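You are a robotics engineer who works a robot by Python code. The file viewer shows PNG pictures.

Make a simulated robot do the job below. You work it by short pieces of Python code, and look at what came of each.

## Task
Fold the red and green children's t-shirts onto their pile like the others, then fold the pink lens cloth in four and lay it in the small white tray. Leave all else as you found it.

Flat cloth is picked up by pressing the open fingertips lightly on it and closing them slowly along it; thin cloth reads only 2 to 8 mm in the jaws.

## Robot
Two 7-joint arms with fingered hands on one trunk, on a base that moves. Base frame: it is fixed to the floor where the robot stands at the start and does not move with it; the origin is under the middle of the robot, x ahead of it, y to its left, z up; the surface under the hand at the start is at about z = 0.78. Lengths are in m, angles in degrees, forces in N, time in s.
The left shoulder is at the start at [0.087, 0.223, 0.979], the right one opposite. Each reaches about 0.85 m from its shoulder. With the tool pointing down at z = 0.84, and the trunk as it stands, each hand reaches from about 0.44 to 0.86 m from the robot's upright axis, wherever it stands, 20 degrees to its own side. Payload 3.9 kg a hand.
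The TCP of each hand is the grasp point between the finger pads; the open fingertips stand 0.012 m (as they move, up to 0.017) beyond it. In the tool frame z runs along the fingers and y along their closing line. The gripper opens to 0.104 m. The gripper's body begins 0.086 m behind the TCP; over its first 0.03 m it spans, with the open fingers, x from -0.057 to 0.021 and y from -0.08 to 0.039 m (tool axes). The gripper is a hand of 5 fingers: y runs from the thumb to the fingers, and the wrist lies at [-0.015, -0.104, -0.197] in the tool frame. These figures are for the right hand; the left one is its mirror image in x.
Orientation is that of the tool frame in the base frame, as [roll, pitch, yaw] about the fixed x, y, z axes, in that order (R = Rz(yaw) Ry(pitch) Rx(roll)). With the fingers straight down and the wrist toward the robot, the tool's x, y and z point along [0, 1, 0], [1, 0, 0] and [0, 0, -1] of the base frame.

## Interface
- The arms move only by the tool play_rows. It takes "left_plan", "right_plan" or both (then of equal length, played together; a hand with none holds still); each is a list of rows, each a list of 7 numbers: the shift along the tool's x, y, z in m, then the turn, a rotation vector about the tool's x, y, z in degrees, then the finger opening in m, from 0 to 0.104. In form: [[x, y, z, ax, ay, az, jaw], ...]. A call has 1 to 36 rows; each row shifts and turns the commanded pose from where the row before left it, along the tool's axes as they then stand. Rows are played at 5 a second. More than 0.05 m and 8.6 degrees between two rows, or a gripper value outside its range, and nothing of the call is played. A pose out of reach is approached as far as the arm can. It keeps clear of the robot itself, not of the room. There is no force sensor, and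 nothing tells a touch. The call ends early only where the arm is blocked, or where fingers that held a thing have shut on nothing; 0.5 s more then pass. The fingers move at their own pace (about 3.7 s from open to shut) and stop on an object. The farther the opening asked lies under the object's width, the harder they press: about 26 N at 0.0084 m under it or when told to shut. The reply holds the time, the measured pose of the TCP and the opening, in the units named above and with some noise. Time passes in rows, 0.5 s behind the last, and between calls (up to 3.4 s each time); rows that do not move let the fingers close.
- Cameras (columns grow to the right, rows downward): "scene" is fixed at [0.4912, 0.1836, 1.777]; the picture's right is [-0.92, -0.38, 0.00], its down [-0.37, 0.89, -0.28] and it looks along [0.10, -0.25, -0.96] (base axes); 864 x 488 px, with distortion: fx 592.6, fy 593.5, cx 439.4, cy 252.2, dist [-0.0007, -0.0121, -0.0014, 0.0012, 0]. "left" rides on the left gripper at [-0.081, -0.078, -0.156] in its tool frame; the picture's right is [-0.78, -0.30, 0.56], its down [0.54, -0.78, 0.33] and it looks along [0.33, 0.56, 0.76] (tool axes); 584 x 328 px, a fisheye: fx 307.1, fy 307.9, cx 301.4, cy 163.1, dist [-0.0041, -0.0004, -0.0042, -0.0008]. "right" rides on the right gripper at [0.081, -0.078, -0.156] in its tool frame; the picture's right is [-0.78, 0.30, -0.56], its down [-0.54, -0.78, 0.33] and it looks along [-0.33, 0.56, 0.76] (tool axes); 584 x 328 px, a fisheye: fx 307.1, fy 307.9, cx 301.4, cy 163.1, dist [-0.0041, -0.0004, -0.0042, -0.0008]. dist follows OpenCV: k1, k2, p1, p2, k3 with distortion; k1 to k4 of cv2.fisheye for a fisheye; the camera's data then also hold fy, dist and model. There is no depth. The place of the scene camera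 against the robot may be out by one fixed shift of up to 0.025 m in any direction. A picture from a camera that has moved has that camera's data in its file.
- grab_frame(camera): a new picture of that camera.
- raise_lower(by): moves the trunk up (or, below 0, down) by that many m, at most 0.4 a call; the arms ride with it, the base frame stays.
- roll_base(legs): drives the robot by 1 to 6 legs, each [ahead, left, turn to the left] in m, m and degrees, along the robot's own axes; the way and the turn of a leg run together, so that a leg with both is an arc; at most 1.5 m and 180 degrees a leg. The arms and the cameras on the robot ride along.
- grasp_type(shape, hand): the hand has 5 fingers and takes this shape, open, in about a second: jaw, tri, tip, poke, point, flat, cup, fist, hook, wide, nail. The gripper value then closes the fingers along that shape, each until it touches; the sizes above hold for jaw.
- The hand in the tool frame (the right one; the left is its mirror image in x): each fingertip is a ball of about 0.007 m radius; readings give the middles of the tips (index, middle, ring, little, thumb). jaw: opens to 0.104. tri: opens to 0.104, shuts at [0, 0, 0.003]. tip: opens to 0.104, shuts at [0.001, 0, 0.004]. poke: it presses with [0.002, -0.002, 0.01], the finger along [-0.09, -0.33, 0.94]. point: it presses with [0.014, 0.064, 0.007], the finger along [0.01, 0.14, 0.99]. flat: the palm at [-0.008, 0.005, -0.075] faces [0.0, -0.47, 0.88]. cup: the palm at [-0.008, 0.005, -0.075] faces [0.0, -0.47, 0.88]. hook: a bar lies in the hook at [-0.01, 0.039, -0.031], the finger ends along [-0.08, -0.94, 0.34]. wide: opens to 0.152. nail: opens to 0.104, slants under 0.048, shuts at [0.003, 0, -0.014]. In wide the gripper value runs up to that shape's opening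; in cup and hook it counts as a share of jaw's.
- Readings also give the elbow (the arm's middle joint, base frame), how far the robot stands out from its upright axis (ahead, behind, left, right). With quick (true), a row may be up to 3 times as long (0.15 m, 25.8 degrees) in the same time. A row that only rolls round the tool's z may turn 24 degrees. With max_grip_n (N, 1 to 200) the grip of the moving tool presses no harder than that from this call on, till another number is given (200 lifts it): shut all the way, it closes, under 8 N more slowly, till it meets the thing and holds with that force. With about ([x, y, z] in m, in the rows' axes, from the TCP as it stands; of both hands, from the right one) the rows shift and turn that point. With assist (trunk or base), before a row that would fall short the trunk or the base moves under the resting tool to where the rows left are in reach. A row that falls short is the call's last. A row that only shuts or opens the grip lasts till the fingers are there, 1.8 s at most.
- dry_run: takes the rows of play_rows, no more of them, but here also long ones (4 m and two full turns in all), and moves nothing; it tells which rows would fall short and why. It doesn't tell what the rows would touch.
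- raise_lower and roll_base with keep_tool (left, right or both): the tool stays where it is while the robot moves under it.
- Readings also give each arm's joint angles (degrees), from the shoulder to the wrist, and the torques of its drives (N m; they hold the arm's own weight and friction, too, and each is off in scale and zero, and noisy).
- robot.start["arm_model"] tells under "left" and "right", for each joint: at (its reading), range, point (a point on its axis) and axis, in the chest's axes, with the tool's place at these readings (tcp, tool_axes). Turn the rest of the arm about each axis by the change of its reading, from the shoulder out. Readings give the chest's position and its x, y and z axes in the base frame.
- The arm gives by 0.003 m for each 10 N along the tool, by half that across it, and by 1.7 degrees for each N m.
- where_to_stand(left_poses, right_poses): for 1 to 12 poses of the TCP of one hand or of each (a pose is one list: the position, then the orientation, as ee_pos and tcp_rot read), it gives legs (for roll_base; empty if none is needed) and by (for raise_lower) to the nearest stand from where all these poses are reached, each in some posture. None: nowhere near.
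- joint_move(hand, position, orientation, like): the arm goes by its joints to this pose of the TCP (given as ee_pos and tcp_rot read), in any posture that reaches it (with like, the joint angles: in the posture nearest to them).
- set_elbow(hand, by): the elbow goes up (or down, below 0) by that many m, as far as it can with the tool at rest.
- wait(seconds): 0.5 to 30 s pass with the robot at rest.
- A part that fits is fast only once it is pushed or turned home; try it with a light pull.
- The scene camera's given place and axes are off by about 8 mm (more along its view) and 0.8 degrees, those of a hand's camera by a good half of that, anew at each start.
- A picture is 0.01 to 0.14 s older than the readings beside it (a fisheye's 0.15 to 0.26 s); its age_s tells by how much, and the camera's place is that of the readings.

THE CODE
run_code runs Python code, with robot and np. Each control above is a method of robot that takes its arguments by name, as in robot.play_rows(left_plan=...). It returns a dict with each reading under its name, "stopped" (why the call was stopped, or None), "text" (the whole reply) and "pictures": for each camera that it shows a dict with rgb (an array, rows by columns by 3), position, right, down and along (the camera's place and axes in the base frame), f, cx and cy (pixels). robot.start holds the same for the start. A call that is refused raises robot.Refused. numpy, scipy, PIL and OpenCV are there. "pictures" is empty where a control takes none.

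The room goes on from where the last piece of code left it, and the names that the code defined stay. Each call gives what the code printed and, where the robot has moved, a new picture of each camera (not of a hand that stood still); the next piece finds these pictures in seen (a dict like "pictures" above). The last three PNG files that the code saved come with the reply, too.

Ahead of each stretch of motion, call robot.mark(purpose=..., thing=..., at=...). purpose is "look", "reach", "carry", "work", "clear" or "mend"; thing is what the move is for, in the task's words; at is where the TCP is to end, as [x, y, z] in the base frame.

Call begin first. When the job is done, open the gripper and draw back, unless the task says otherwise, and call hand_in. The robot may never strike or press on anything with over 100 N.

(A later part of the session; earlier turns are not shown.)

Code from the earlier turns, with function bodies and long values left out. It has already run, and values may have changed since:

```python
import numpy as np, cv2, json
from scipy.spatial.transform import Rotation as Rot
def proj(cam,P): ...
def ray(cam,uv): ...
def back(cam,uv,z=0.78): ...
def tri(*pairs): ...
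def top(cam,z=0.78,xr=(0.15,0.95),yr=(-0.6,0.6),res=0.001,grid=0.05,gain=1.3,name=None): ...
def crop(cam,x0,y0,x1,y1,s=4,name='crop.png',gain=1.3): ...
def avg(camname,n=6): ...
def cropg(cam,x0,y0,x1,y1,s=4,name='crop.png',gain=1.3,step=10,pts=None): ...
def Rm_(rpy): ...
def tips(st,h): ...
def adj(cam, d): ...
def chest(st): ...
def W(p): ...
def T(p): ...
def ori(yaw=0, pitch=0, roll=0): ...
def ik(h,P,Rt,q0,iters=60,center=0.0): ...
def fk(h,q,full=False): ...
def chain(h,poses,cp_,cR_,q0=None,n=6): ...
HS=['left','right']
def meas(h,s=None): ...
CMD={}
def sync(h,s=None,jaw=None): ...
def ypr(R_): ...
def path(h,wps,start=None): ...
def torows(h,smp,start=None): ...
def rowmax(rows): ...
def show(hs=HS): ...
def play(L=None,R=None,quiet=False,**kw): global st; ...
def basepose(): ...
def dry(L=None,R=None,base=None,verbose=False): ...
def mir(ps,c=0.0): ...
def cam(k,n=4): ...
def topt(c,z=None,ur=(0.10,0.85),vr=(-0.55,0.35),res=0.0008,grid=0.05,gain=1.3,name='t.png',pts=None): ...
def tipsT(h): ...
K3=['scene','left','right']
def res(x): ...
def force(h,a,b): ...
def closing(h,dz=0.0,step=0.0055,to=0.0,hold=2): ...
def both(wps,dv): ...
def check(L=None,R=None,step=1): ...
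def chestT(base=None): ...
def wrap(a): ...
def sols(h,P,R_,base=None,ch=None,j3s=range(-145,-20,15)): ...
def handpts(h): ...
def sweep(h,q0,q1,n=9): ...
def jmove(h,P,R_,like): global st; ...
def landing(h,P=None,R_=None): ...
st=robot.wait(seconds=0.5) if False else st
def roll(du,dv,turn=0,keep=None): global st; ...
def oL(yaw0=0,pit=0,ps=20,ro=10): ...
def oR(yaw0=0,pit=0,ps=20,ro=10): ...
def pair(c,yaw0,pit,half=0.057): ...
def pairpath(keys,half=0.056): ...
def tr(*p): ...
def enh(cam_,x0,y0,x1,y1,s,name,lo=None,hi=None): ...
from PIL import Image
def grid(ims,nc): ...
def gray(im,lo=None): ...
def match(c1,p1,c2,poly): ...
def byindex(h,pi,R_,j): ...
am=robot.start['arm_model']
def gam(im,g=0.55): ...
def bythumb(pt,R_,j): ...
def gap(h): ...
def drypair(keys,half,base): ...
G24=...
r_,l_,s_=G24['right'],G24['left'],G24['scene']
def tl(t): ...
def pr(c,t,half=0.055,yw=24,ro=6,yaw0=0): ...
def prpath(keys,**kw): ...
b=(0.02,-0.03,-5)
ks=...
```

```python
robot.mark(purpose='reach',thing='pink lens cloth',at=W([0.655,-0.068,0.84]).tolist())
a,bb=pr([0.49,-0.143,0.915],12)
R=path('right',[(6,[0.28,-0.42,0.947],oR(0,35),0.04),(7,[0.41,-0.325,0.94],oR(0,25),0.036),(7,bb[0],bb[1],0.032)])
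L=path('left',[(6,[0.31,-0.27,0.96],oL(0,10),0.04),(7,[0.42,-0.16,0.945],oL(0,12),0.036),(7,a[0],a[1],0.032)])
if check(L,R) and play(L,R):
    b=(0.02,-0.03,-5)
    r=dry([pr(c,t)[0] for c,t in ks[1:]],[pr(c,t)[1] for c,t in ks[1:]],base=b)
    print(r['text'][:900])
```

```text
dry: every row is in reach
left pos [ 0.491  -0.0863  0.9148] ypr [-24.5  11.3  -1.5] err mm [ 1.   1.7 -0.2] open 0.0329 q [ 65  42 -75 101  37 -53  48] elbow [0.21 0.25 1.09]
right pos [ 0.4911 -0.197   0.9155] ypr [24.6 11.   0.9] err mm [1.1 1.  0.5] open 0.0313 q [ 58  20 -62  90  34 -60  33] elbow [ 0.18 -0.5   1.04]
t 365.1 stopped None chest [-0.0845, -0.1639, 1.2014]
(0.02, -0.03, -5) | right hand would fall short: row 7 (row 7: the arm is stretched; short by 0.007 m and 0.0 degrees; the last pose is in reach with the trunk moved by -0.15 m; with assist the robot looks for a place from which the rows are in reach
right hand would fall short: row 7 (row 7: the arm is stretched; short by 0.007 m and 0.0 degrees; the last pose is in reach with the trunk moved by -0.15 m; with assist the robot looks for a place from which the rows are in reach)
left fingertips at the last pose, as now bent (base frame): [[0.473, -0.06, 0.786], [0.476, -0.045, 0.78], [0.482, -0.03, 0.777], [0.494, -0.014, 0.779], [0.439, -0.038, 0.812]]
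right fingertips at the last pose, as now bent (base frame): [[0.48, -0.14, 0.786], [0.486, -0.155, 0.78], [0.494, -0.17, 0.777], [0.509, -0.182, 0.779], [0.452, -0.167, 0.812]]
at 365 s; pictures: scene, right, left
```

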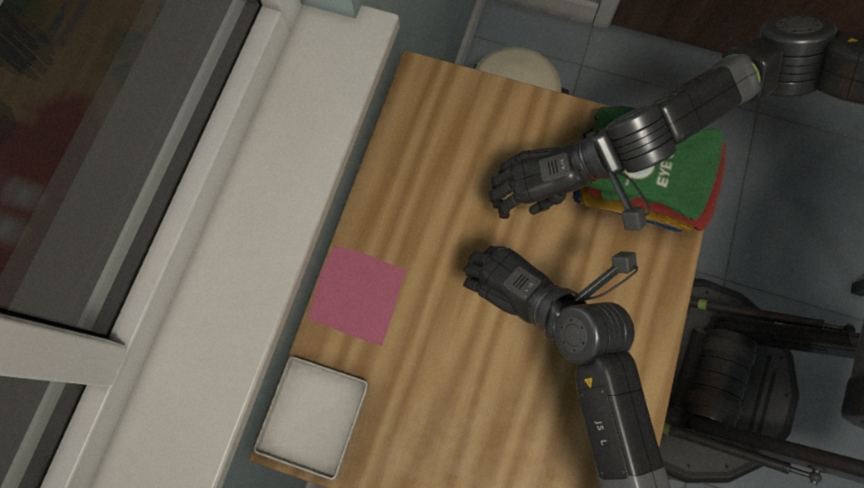

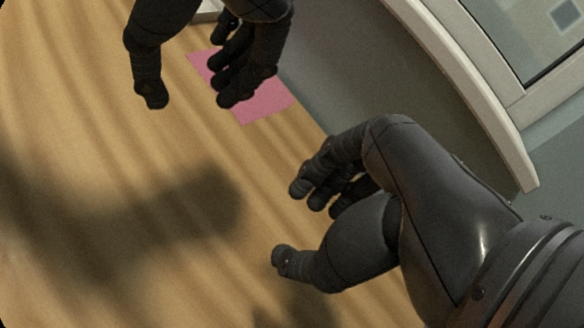

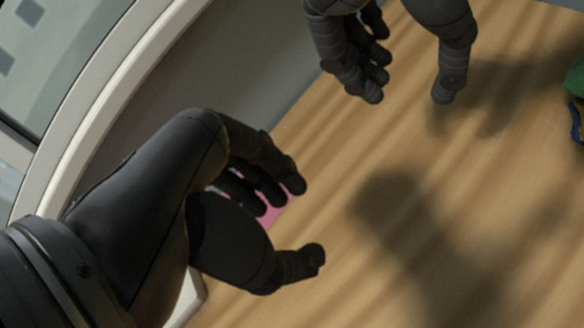

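```python
roll(0.097,0.130)
for h in HS: CMD[h][2]=0.032
L,R=prpath([(6,[0.648,-0.013,0.842],6,0.032)])
if not st['stopped'] and check(L,R):
    play(L,R)
    H0={k:cam(k,6) for k in K3}
    ims=[topt(H0[k],z=0.779,ur=(0.60,0.82),vr=(-0.13,0.11),res=0.0004,grid=0.02,gain=1.4,name=None) for k in ('left','right')]
    ims.append(topt(G24['scene'],z=0.779,ur=(0.60,0.82),vr=(-0.13,0.11),res=0.0004,grid=0.02,gain=1.4,name=None))
    Image.fromarray(grid(ims,3)).save('a.png')
```

```text
base [ 0.018 -0.031  0.   ] -4.9 None
dry: every row is in reach
left pos [0.6482 0.0422 0.8414] ypr [-24.4   5.5  -3.5] err mm [ 0.2  0.2 -0.6] open 0.0329 q [ 64  31 -77  75  50 -43  33] elbow [0.33 0.32 1.07]
right pos [ 0.6487 -0.068   0.8421] ypr [24.6  5.9  3.5] err mm [ 0.7 -0.   0.1] open 0.0312 q [ 60  10 -63  60  45 -48  17] elbow [ 0.29 -0.31  1.04]
t 368.8 stopped None chest [0.0005, -0.0267, 1.2014]
at 369 s; pictures: scene, right, left, a.png
```

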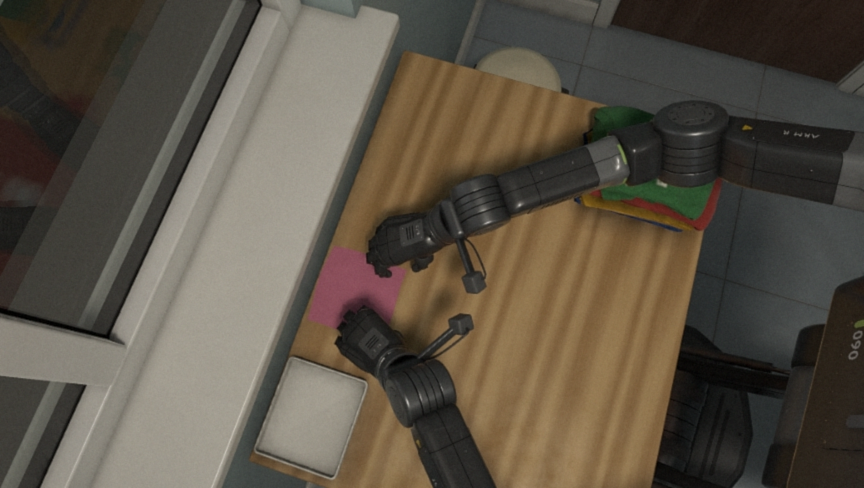

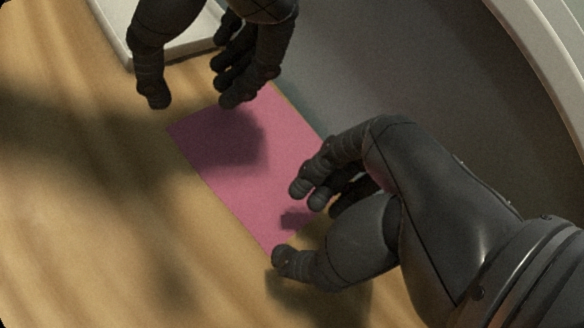

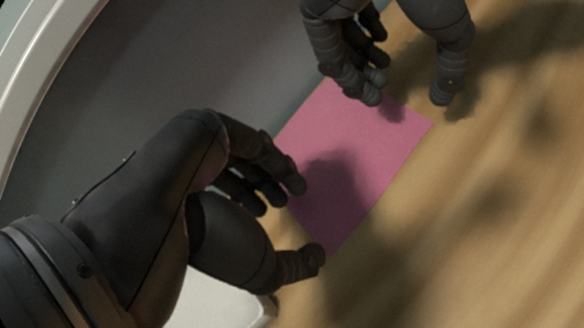

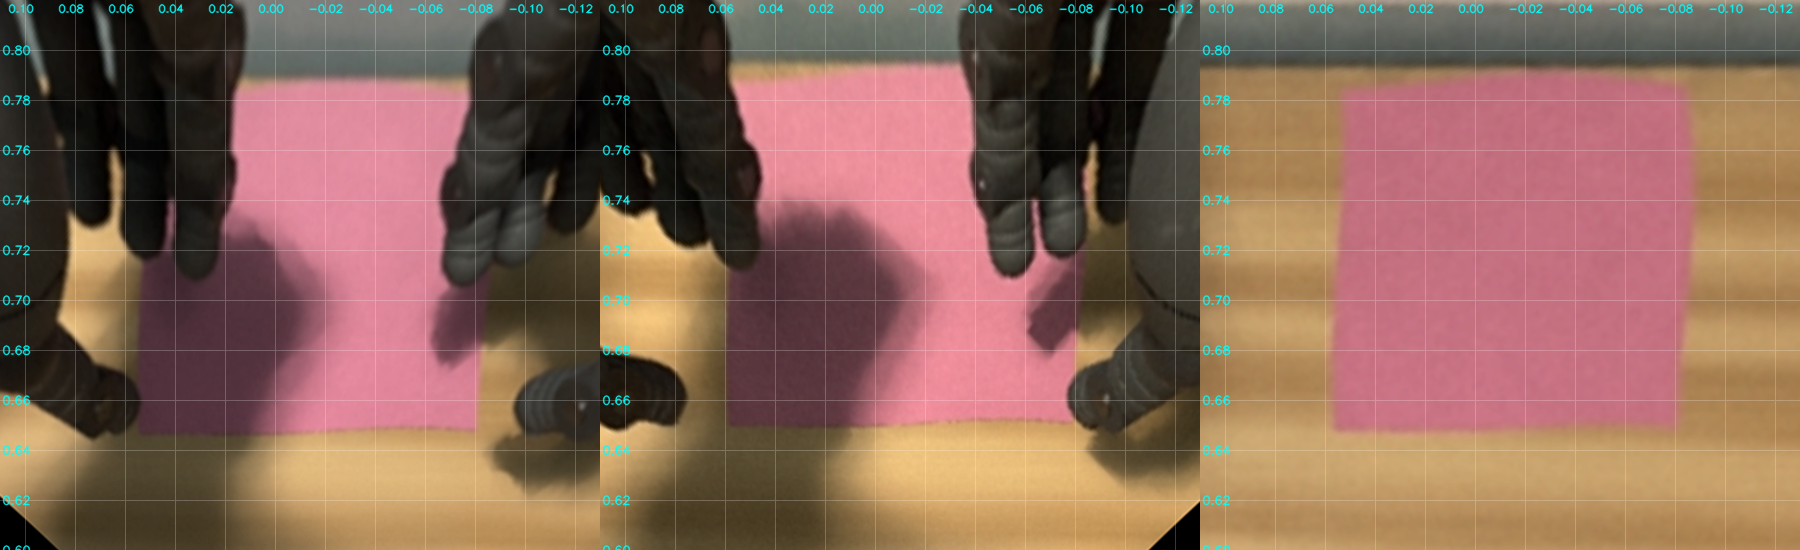

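```python
robot.mark(purpose='reach',thing='pink lens cloth near corners',at=W([0.655,-0.065,0.787]).tolist())
def corner_keys(s,cu,cv):
    Rr=lambda t: pr([0,0,0],t)[0 if s>0 else 1][1]
    ks=[(3,[cu-0.007,cv+s*0.002,0.797],Rr(4),0.032),(2,[cu-0.007,cv+s*0.002,0.780],Rr(4),0.032),(8,[cu-0.003,cv-s*0.010,0.780],Rr(9),0.0),(2,[cu-0.003,cv-s*0.010,0.780],Rr(9),0.0)]
    return [(n,bythumb(p,R_,j),R_,j) for n,p,R_,j in ks]
wl,wr=corner_keys(1,0.647,0.055),corner_keys(-1,0.650,-0.079)
print([w[1].round(4).tolist() for w in wl],[w[1].round(4).tolist() for w in wr])
L,R=path('left',wl),path('right',wr)
if check(L,R):
    play(L,R,max_grip_n=14); print(gap('left'),gap('right'))
    cl,cr=cam('left',4),cam('right',4)
    Image.fromarray(gam(np.hstack([cropg(cl,230,60,460,290,s=4,name=None,gain=1.4),cropg(cr,140,60,370,290,s=4,name=None,gain=1.4)]),0.75)).save('a.png')
```

```text
[[0.6613, 0.0477, 0.8015], [0.6613, 0.0477, 0.7845], [0.6504, 0.0422, 0.784], [0.6504, 0.0422, 0.784]] [[0.6643, -0.0717, 0.8015], [0.6643, -0.0717, 0.7845], [0.6534, -0.0662, 0.784], [0.6534, -0.0662, 0.784]]
dry: every row is in reach
left pos [0.6521 0.0406 0.7895] ypr [-24.6   8.7  -2.3] err mm [ 1.7 -1.6  5.5] open 0.0067 q [ 59  29 -78  68  42 -34  35] elbow [0.32 0.31 1.05]
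right pos [ 0.6555 -0.0655  0.7902] ypr [24.6  8.8  2.4] err mm [2.1 0.8 6.2] open 0.008 q [ 56   6 -63  51  42 -38  14] elbow [ 0.29 -0.29  1.02]
t 372.4 stopped None chest [-0.0017, -0.027, 1.2015]
(array([0.0104, 0.0148]), [[-0.0049, 0.0081, 0.0027], [0.0107, 0.0084, 0.0015], [-0.0006, -0.001, 0.0001]]) (array([0.0111, 0.0137]), [[0.006, 0.0076, 0.0021], [-0.0115, 0.0079, 0.0015], [-0.0009, -0.0002, -0.0016]])
at 372 s; pictures: scene, right, left, a.png
```

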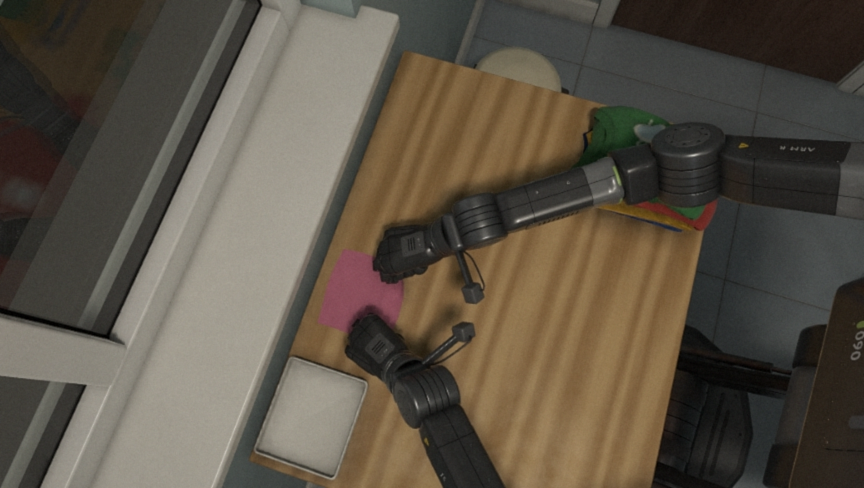

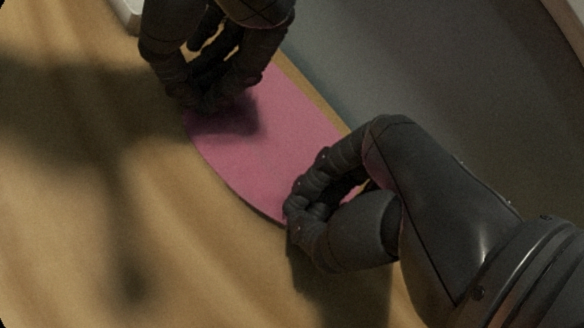

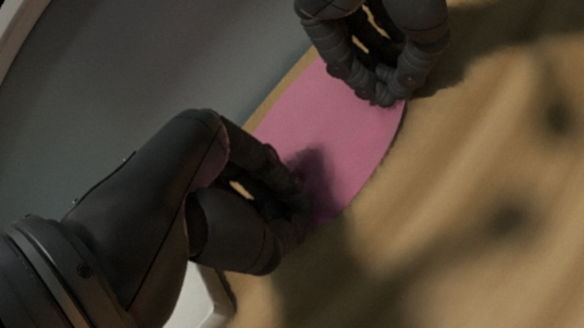

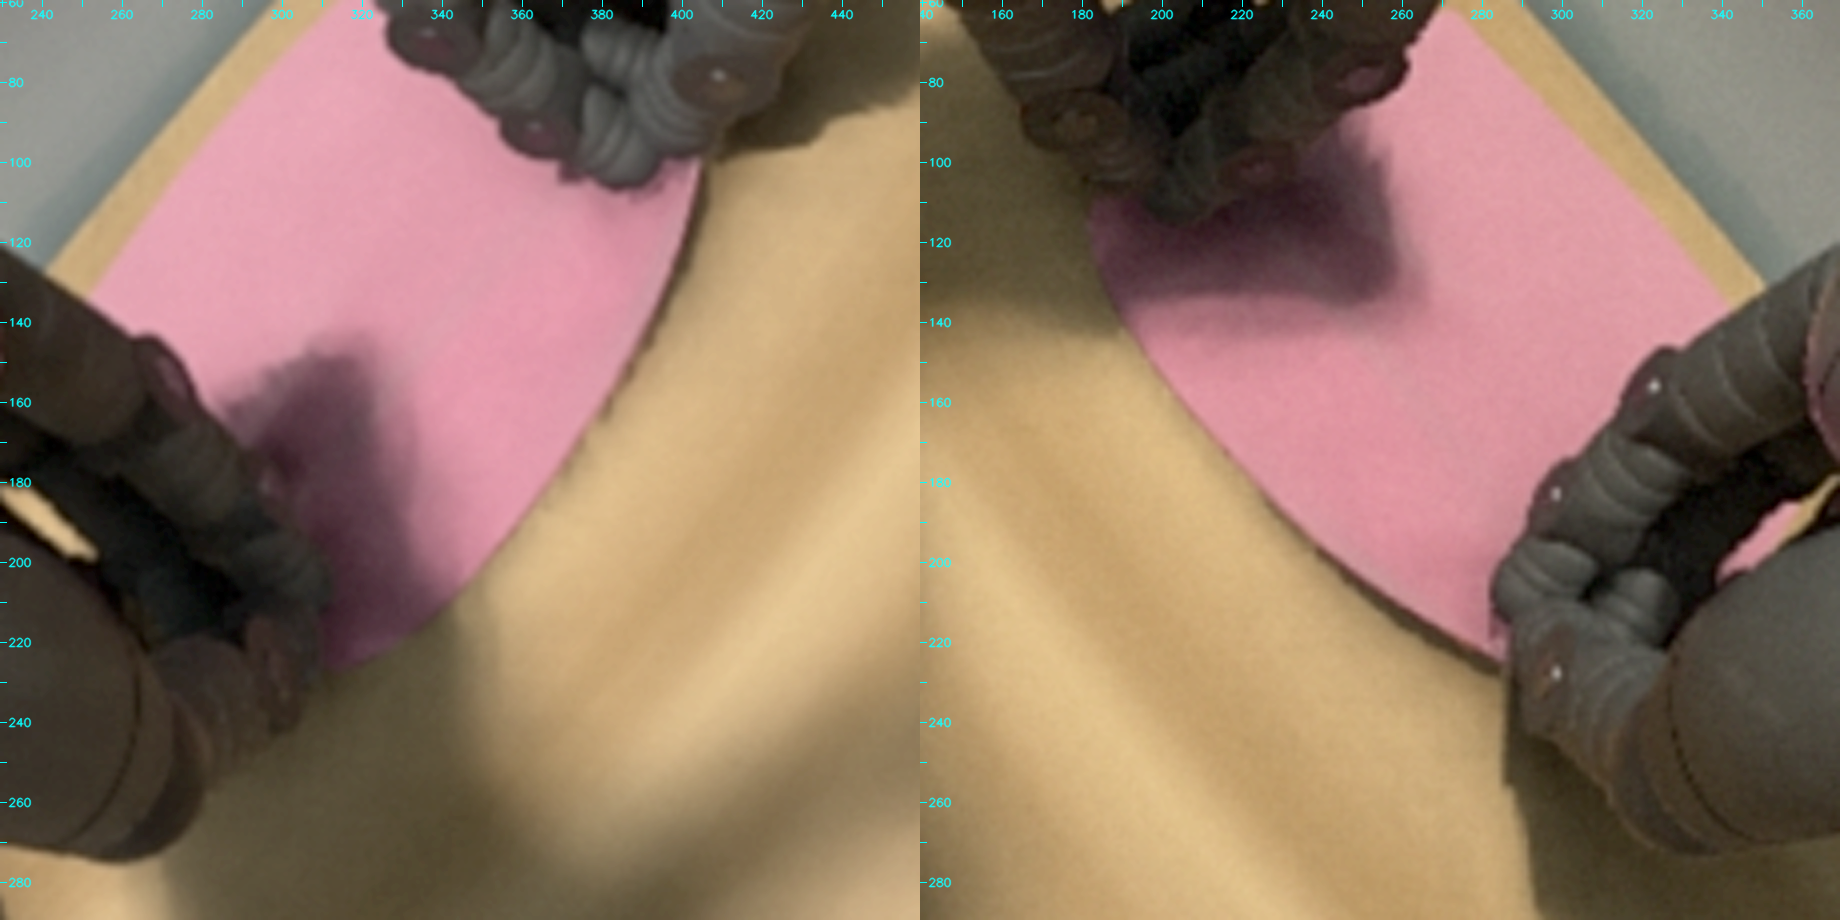

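```python
L,R=prpath([(4,[0.645,-0.012,0.812],9,0.0)],half=0.054)
play(L,R,max_grip_n=14); print(gap('left'),gap('right'))
H1={k:cam(k,4) for k in K3}
Image.fromarray(gam(np.hstack([cropg(H1['left'],230,60,460,290,s=4,name=None,gain=1.4),cropg(H1['right'],140,60,370,290,s=4,name=None,gain=1.4)]),0.75)).save('a.png')
```

```text
!! t: 373.8
left_ee_pos: [0.6394, 0.098, 0.8118]
left_tcp_rot: [171.8, 2.2, 70.4]
left_opening: 0.0046
left_shape: jaw
left_fingertips: [[-0.0053, 0.0073, 0.0032], [0.0109, 0.0065, 0.003], [0.0265, 0.0041, 0.0002], [0.0431, 0.0058, -0.0122], [0.0004, -0.0001, -0.0007]]
left_joint angles: [60.4, 31.0, -76.8, 74.2, 41.9, -38.7, 36.6]
left_joint torques: [13.97, 2.28, 5.56, 2.71, -0.15, 0.7, -0.04]
left_elbow: [0.289, 0.348, 1.055]
right_ee_pos: [0.6492, -0.0097, 0.8119]
right_tcp_rot: [171.8, -2.5, 119.5]
right_opening: 0.0
right_shape: jaw
right_fingertips: [[0.0065, 0.0061, 0.0032], [-0.0113, 0.0054, 0.0036], [-0.0271, 0.004, 0.0002], [-0.0417, 0.0058, -0.0125], [0.0003, -0.0046, 0.0019]]
right_joint angles: [56.6, 9.5, -64.1, 58.9, 40.1, -42.6, 19.3]
right_joint torques: [19.9, -2.02, 7.07, 4.23, -0.21, 0.66, -0.18]
right_elbow: [0.311, -0.287, 1.022]
left joints allow a turn about the tool's z of: [10.0, -110.0]
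right joints allow a turn about the tool's z of: [80.0, -50.0]
trunk travel left (down, up): [-0.315, 0.076]
robot x, y, heading: [0.0207, -0.0291, 0.1]
stands out: [0.68, 0.36, 0.45, 0.34]
chest position: [0.0004, -0.0266, 1.2011]
chest axes: [[0.9997, 0.0011, -0.0246], [-0.0011, 1.0, -0.0007], [0.0246, 0.0007, 0.9997]]
stopped in row 4 (right hand): the held thing left the tool; the commanded pose is now the measured one
left pos [0.6455 0.0419 0.8118] ypr [-24.6   8.2  -2.2] err mm [ 0.5 -0.1 -0.2] open 0.0046 q [ 60  31 -77  74  42 -39  37] elbow [0.32 0.32 1.06]
right pos [ 0.6459 -0.0662  0.8119] ypr [24.5  8.2  2.5] err mm [ 0.9 -0.2 -0.1] open 0.0 q [ 57  10 -64  59  40 -43  19] elbow [ 0.28 -0.31  1.02]
t 373.8 stopped stopped in row 4 (right hand): the held thing left the tool; the commanded pose is now the measured one chest [0.0004, -0.0266, 1.2011]
(array([0.0101, 0.0129]), [[-0.0053, 0.0073, 0.0032], [0.0109, 0.0065, 0.003], [0.0004, -0.0001, -0.0007]]) (array([0.0124, 0.0154]), [[0.0065, 0.0061, 0.0032], [-0.0113, 0.0054, 0.0036], [0.0003, -0.0046, 0.0019]])
at 376 s; pictures: scene, right, left, a.png
```

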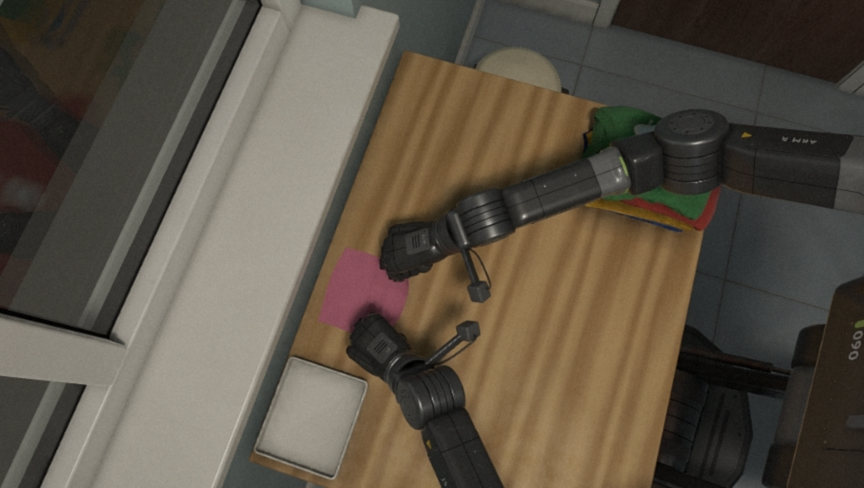

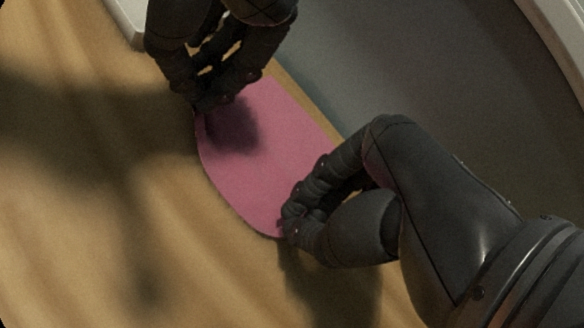

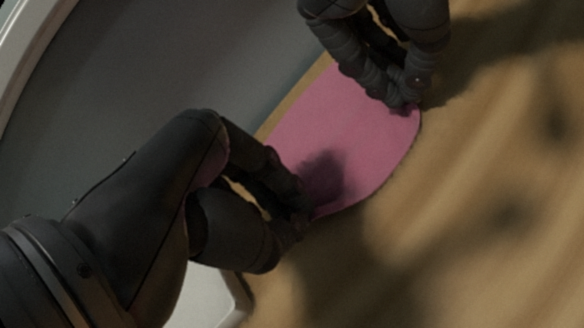

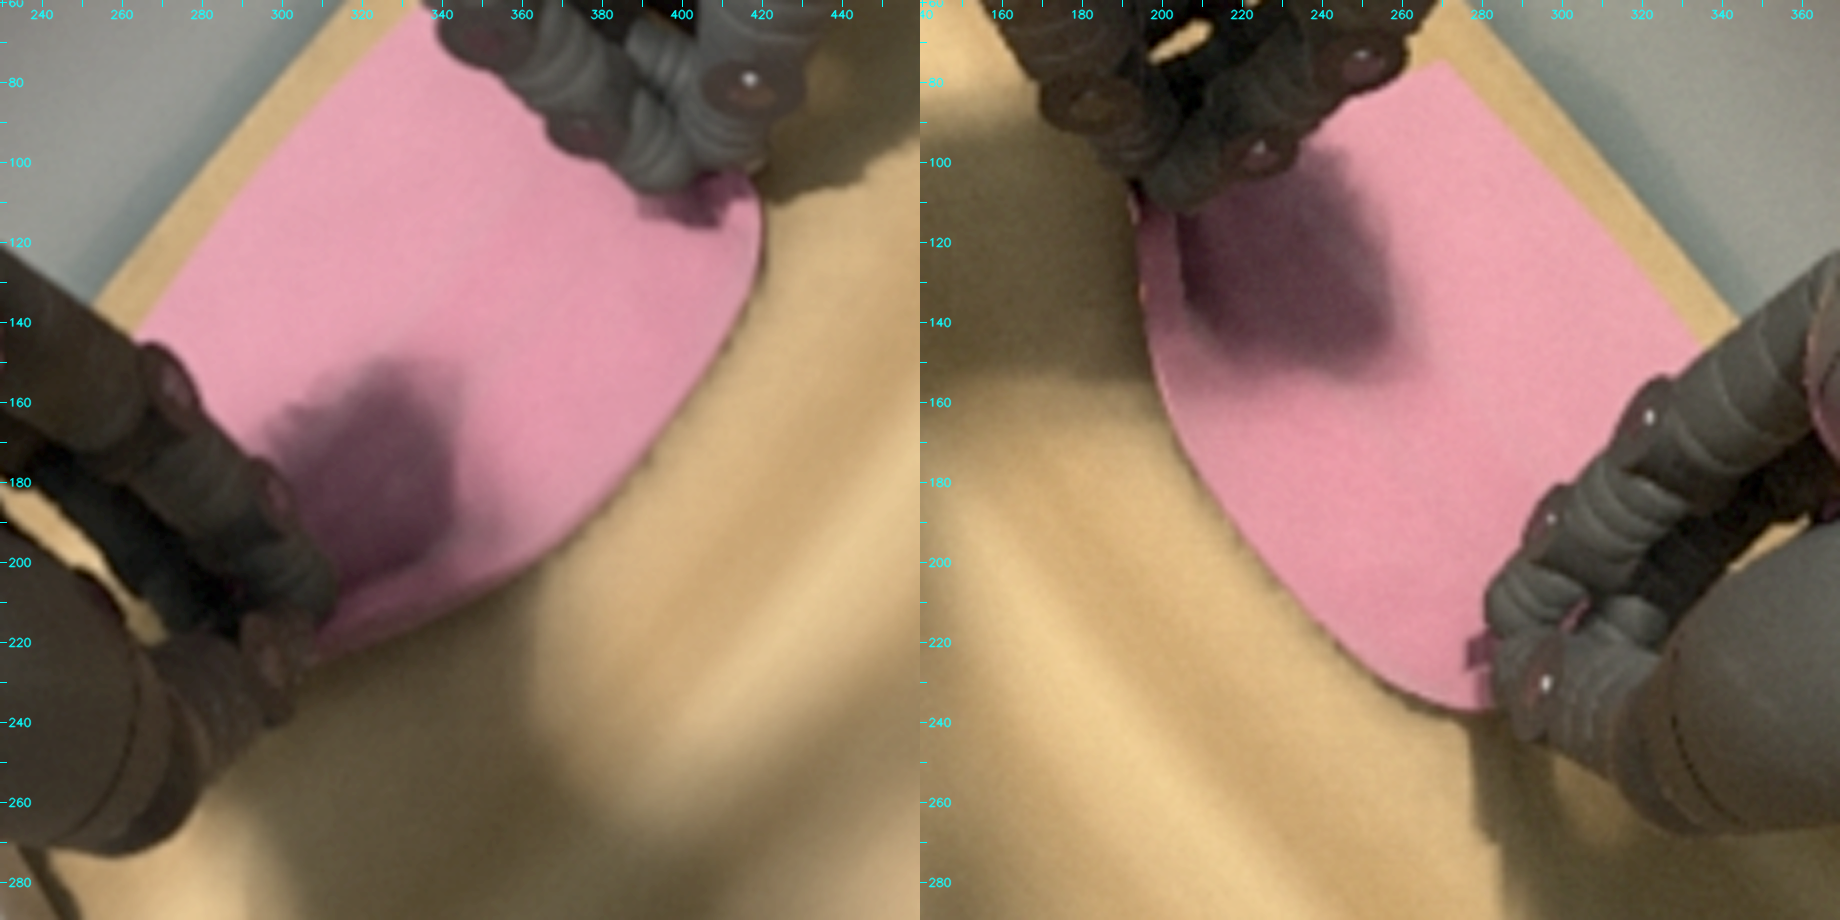

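```python
for h in HS: sync(h,jaw=0.0)
ims=[topt(H1[k],z=0.779,ur=(0.58,0.80),vr=(-0.13,0.11),res=0.0004,grid=0.02,gain=1.5,name=None) for k in ('left','right','scene')]
Image.fromarray(gam(grid(ims,3),0.8)).save('a.png')
e=[(283,237),(270,236.5),(258,232),(243,219),(225,196),(210,173),(200,150),(195,130),(193,112)]
for p in [(419.5,110),(419,122),(413,137),(400,158),(385,180),(365,197),(345,208),(325,218)]: match(H1['left'],p,H1['right'],e)
Image.fromarray(gam(cropg(H1['left'],370,70,450,150,s=10,name=None,gain=1.4),0.75)).save('b.png')
```

```text
(419.5, 110) [ 0.6303 -0.0603  0.8027] [272.7 236.6] 0.0
(419, 122) [ 0.5849 -0.0272  0.8631] [224.2 194.8] 0.0
(413, 137) [ 0.6191 -0.0403  0.8076] [243.8 219.7] 0.0
(400, 158) [ 0.6569 -0.0408  0.7463] [243. 219.] 0.7
(385, 180) [ 0.763  -0.0437  0.5756] [243. 219.] 0.4
(365, 197) [0.6606 0.0015 0.7454] [213.2 177.8] 0.0
(345, 208) [0.6419 0.0173 0.7844] [199.7 148.9] 0.4
(325, 218) [0.6464 0.031  0.7884] [194.9 129.1] 0.4
at 376 s; pictures: a.png, b.png
```

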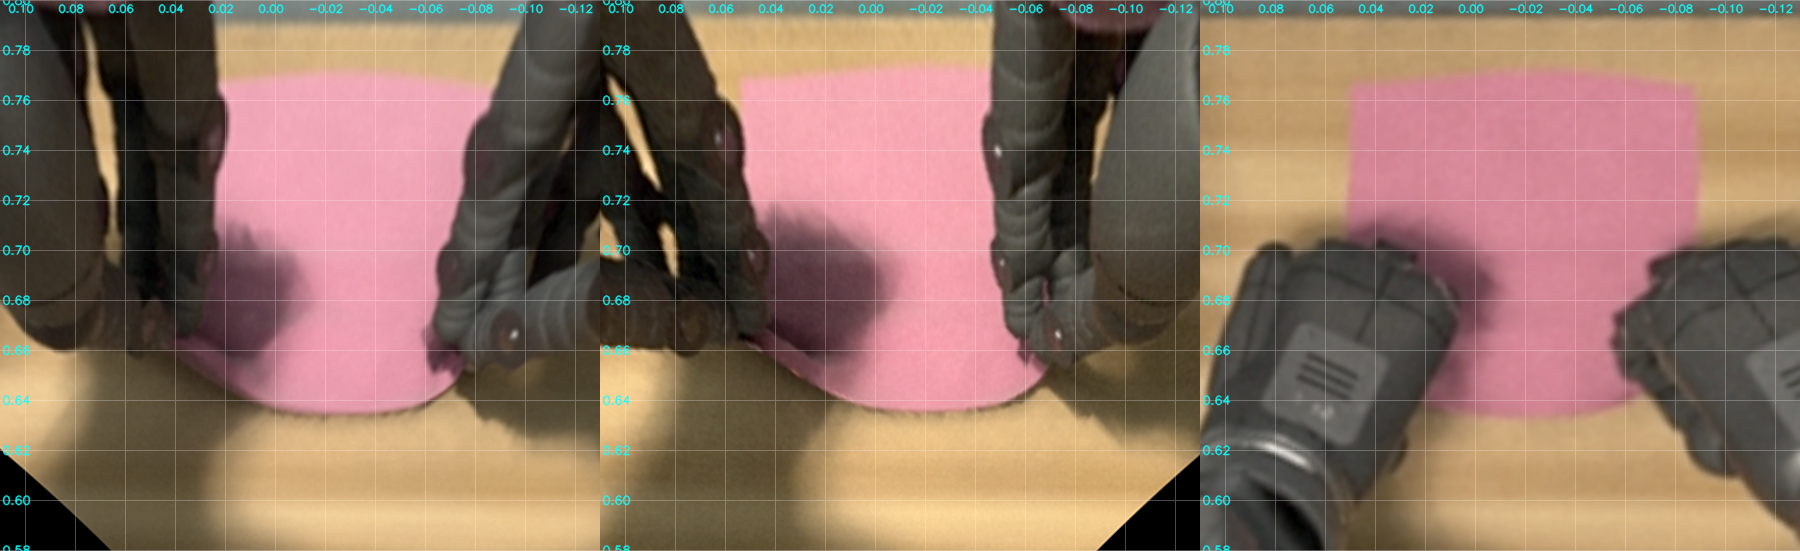

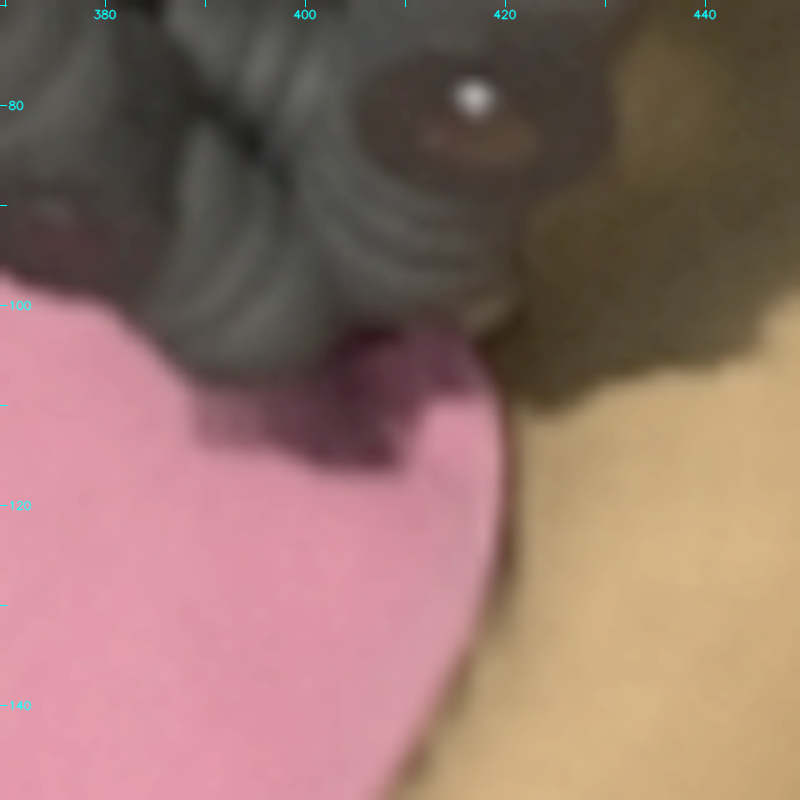

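```python
robot.mark(purpose='mend',thing='pink lens cloth right corner',at=W([0.658,-0.062,0.789]).tolist())
hh=np.array([np.cos(np.radians(36)),np.sin(np.radians(36)),0]); B=np.array([0.648,-0.070,0])
Z=lambda z:np.array([0,0,z])
ks_=[(4,B-0.011*hh+Z(0.803),ori(36,7,2),0.024),(3,B-0.011*hh+Z(0.7815),ori(36,8,2),0.024),(8,B+0.005*hh+Z(0.7815),ori(36,19,2),0.0),(2,B+0.005*hh+Z(0.7815),ori(36,19,2),0.0)]
R=path('right',[(n,bythumb(p,R_,j),R_,j) for n,p,R_,j in ks_])
if check(None,R):
    play(None,R,max_grip_n=12); print(gap('right'),tipsT('right').round(4))
    cl,cr=cam('left',4),cam('right',4)
    Image.fromarray(gam(np.hstack([cropg(cl,230,60,460,290,s=4,name=None,gain=1.4),cropg(cr,140,60,370,290,s=4,name=None,gain=1.4)]),0.75)).save('a.png')
```

```text
dry: every row is in reach
right pos [ 0.6582 -0.0628  0.7893] ypr [35.8 19.2  2. ] err mm [1.1 0.8 2.5] open 0.0078 q [ 52   9 -61  51  61 -25 -14] elbow [ 0.27 -0.31  1.  ]
t 380.5 stopped None chest [-0.0003, -0.0268, 1.2011]
(array([0.0099, 0.0142]), [[0.0057, 0.0079, 0.0032], [-0.0119, 0.0084, 0.0018], [-0.0001, 0.0011, -0.0011]]) [[ 0.6618 -0.0532  0.7891]
 [ 0.6721 -0.0675  0.7899]
 [ 0.6798 -0.0807  0.791 ]
 [ 0.6869 -0.0948  0.8016]
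 [ 0.6589 -0.0625  0.7907]]
at 381 s; pictures: scene, right, a.png
```

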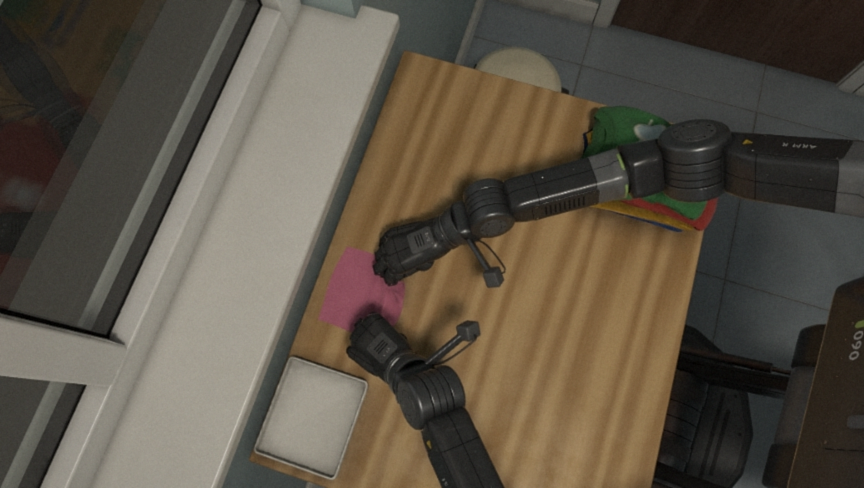

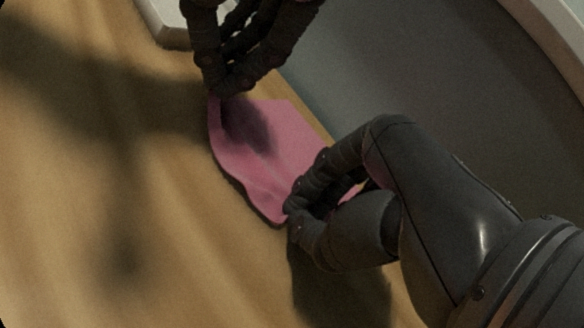

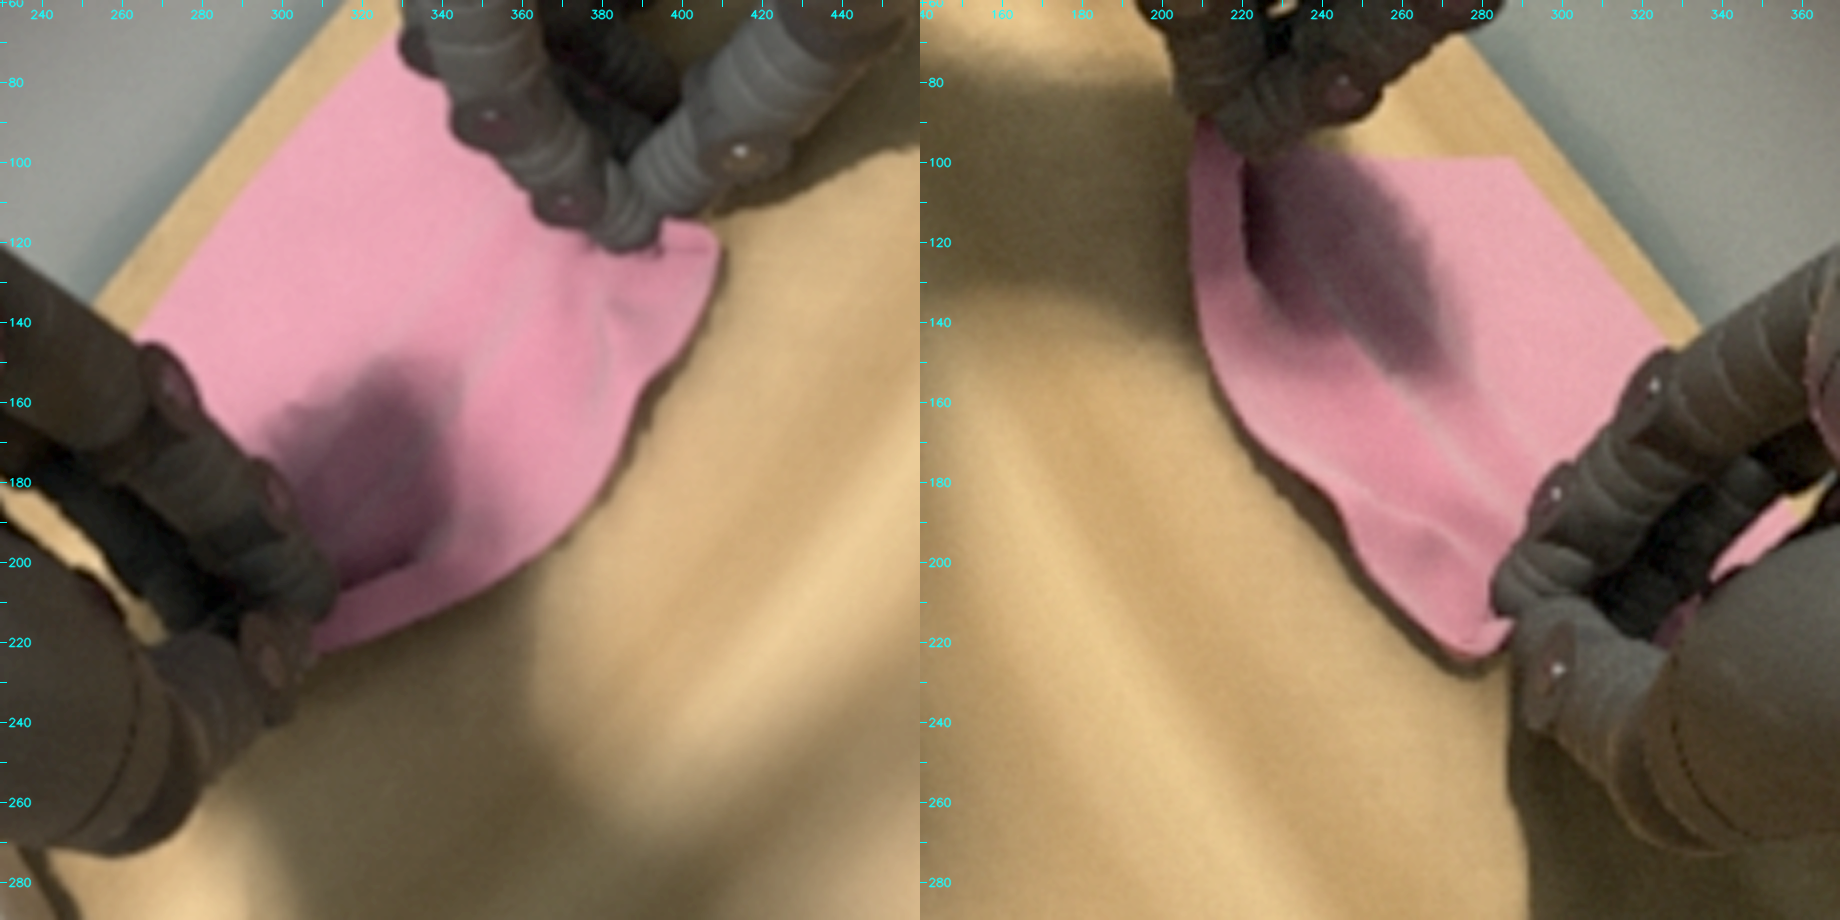

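```python
R=path('right',[(2,[0.657,-0.064,0.796],ori(35,18,2),0.0),(4,[0.648,-0.068,0.816],ori(30,13,2),0.0)])
play(None,R,max_grip_n=12); print(gap('right'))
H2={k:cam(k,4) for k in ('left','right')}
Image.fromarray(gam(np.hstack([cropg(H2['left'],230,60,460,290,s=4,name=None,gain=1.4),cropg(H2['right'],140,60,370,290,s=4,name=None,gain=1.4)]),0.75)).save('a.png')
```

```text
right pos [ 0.6478 -0.0687  0.8162] ypr [29.8 13.3  1.8] err mm [-0.2 -0.7  0.2] open 0.0061 q [ 53  11 -59  61  43 -38   9] elbow [ 0.27 -0.32  1.01]
t 382.5 stopped None chest [0.0003, -0.0267, 1.2011]
(array([0.0099, 0.0144]), [[0.0064, 0.0071, 0.0026], [-0.0111, 0.0073, 0.0029], [0.0007, -0.0004, -0.0003]])
at 383 s; pictures: scene, right, a.png
```

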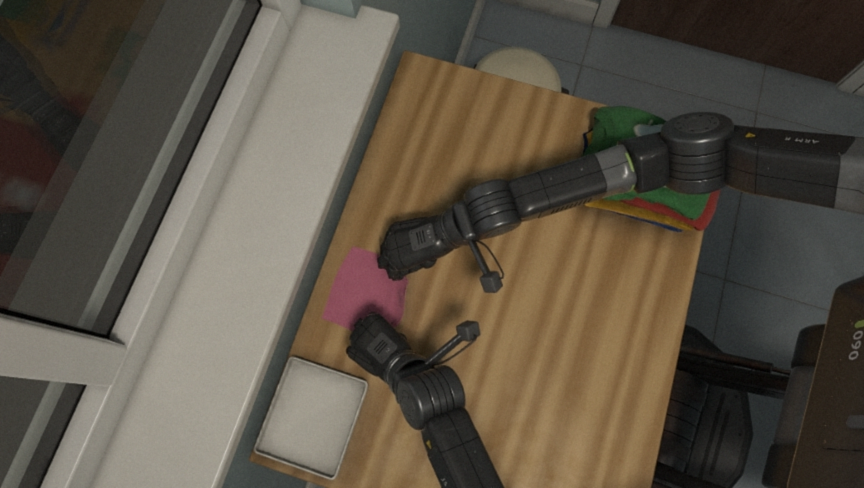

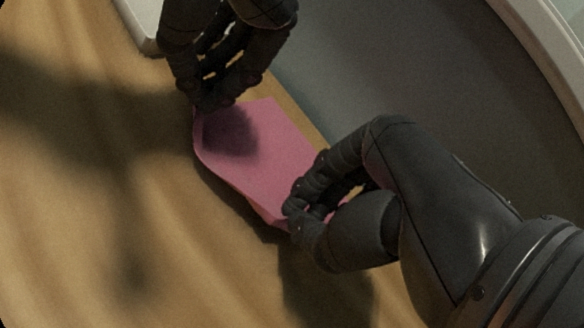

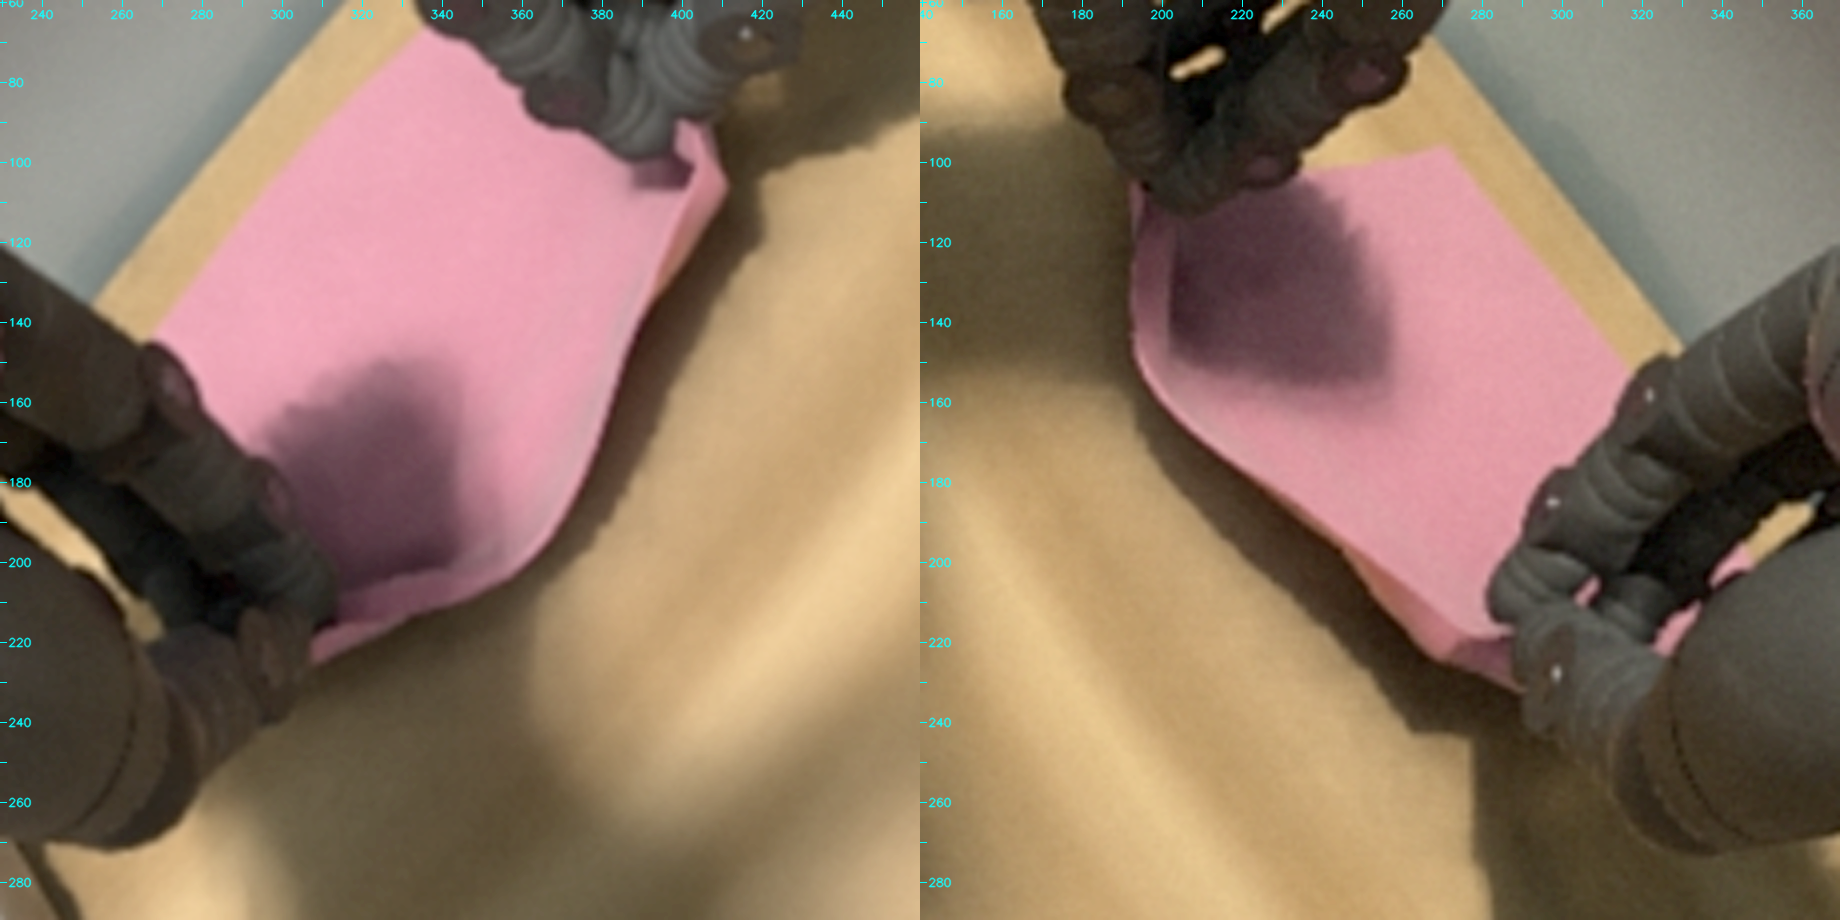

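```python
robot.mark(purpose='work',thing='pink lens cloth: first fold',at=W([0.50,-0.068,0.795]).tolist())
L,R=prpath([(5,[0.625,-0.0134,0.865],9,0.0),(7,[0.52,-0.0134,0.918],8,0.0),(5,[0.452,-0.0134,0.922],5,0.0),(4,[0.475,-0.0134,0.903],2,0.0),(6,[0.535,-0.0134,0.855],-3,0.0),(5,[0.575,-0.0134,0.830],-6,0.0)],half=0.0555,yw=26,ro=5)
if check(L,R):
    play(L,R,max_grip_n=13); print(gap('left'),gap('right'))
    H3={k:cam(k,4) for k in K3}
    ims=[topt(H3[k],z=0.780,ur=(0.42,0.64),vr=(-0.13,0.11),res=0.0004,grid=0.02,gain=1.5,name=None) for k in ('left','right','scene')]
    Image.fromarray(gam(grid(ims,3),0.8)).save('a.png')
```

```text
dry: every row is in reach
!! t: 387.0
left_ee_pos: [0.4593, 0.0829, 0.911]
left_tcp_rot: [177.4, 3.5, 68.9]
left_opening: 0.0018
left_shape: jaw
left_fingertips: [[-0.007, 0.0061, 0.0042], [0.0111, 0.0067, 0.0032], [0.0265, 0.0041, 0.0002], [0.0431, 0.0058, -0.0122], [-0.0004, -0.0053, 0.0007]]
left_joint angles: [60.3, 47.8, -73.3, 121.8, 39.8, -67.1, 55.1]
left_joint torques: [9.73, 2.88, 5.74, 2.45, -0.54, 0.57, 0.05]
left_elbow: [0.241, 0.425, 1.086]
right_ee_pos: [0.4685, -0.0287, 0.9109]
right_tcp_rot: [177.5, -3.6, 121.0]
right_opening: 0.0
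right_shape: jaw
right_fingertips: [[0.0054, 0.0064, 0.0038], [-0.0114, 0.0058, 0.0028], [-0.0272, 0.0038, -0.0003], [-0.0413, 0.0057, -0.0124], [-0.0016, -0.004, 0.0002]]
right_joint angles: [49.5, 25.3, -59.2, 112.0, 35.1, -77.3, 38.9]
right_joint torques: [16.33, -0.2, 8.17, 3.65, -0.62, 0.48, -0.14]
right_elbow: [0.271, -0.375, 1.007]
left joints allow a turn about the tool's z of: [210.0, -120.0]
right joints allow a turn about the tool's z of: [130.0, -200.0]
trunk travel left (down, up): [-0.316, 0.076]
robot x, y, heading: [0.0207, -0.0291, 0.1]
stands out: [0.5, 0.36, 0.52, 0.42]
chest position: [-0.0008, -0.0268, 1.2015]
chest axes: [[0.9997, 0.0011, -0.0235], [-0.0011, 1.0, -0.0006], [0.0235, 0.0006, 0.9997]]
stopped in row 20 (right hand): the held thing left the tool; the commanded pose is now the measured one
left pos [0.4648 0.0426 0.911 ] ypr [-26.1   2.6  -3.5] err mm [-110.2    0.5   81. ] open 0.0018 q [ 60  48 -73 122  40 -67  55] elbow [0.28 0.4  1.09]
right pos [ 0.4642 -0.0694  0.9109] ypr [26.   2.5  3.6] err mm [-110.8   -0.5   80.9] open 0.0 q [ 50  25 -59 112  35 -77  39] elbow [ 0.24 -0.4   1.01]
t 387.0 stopped stopped in row 20 (right hand): the held thing left the tool; the commanded pose is now the measured one chest [-0.0008, -0.0268, 1.2015]
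(array([0.0136, 0.0168]), [[-0.007, 0.0061, 0.0042], [0.0111, 0.0067, 0.0032], [-0.0004, -0.0053, 0.0007]]) (array([0.013 , 0.0141]), [[0.0054, 0.0064, 0.0038], [-0.0114, 0.0058, 0.0028], [-0.0016, -0.004, 0.0002]])
at 387 s; pictures: scene, right, left, a.png
```

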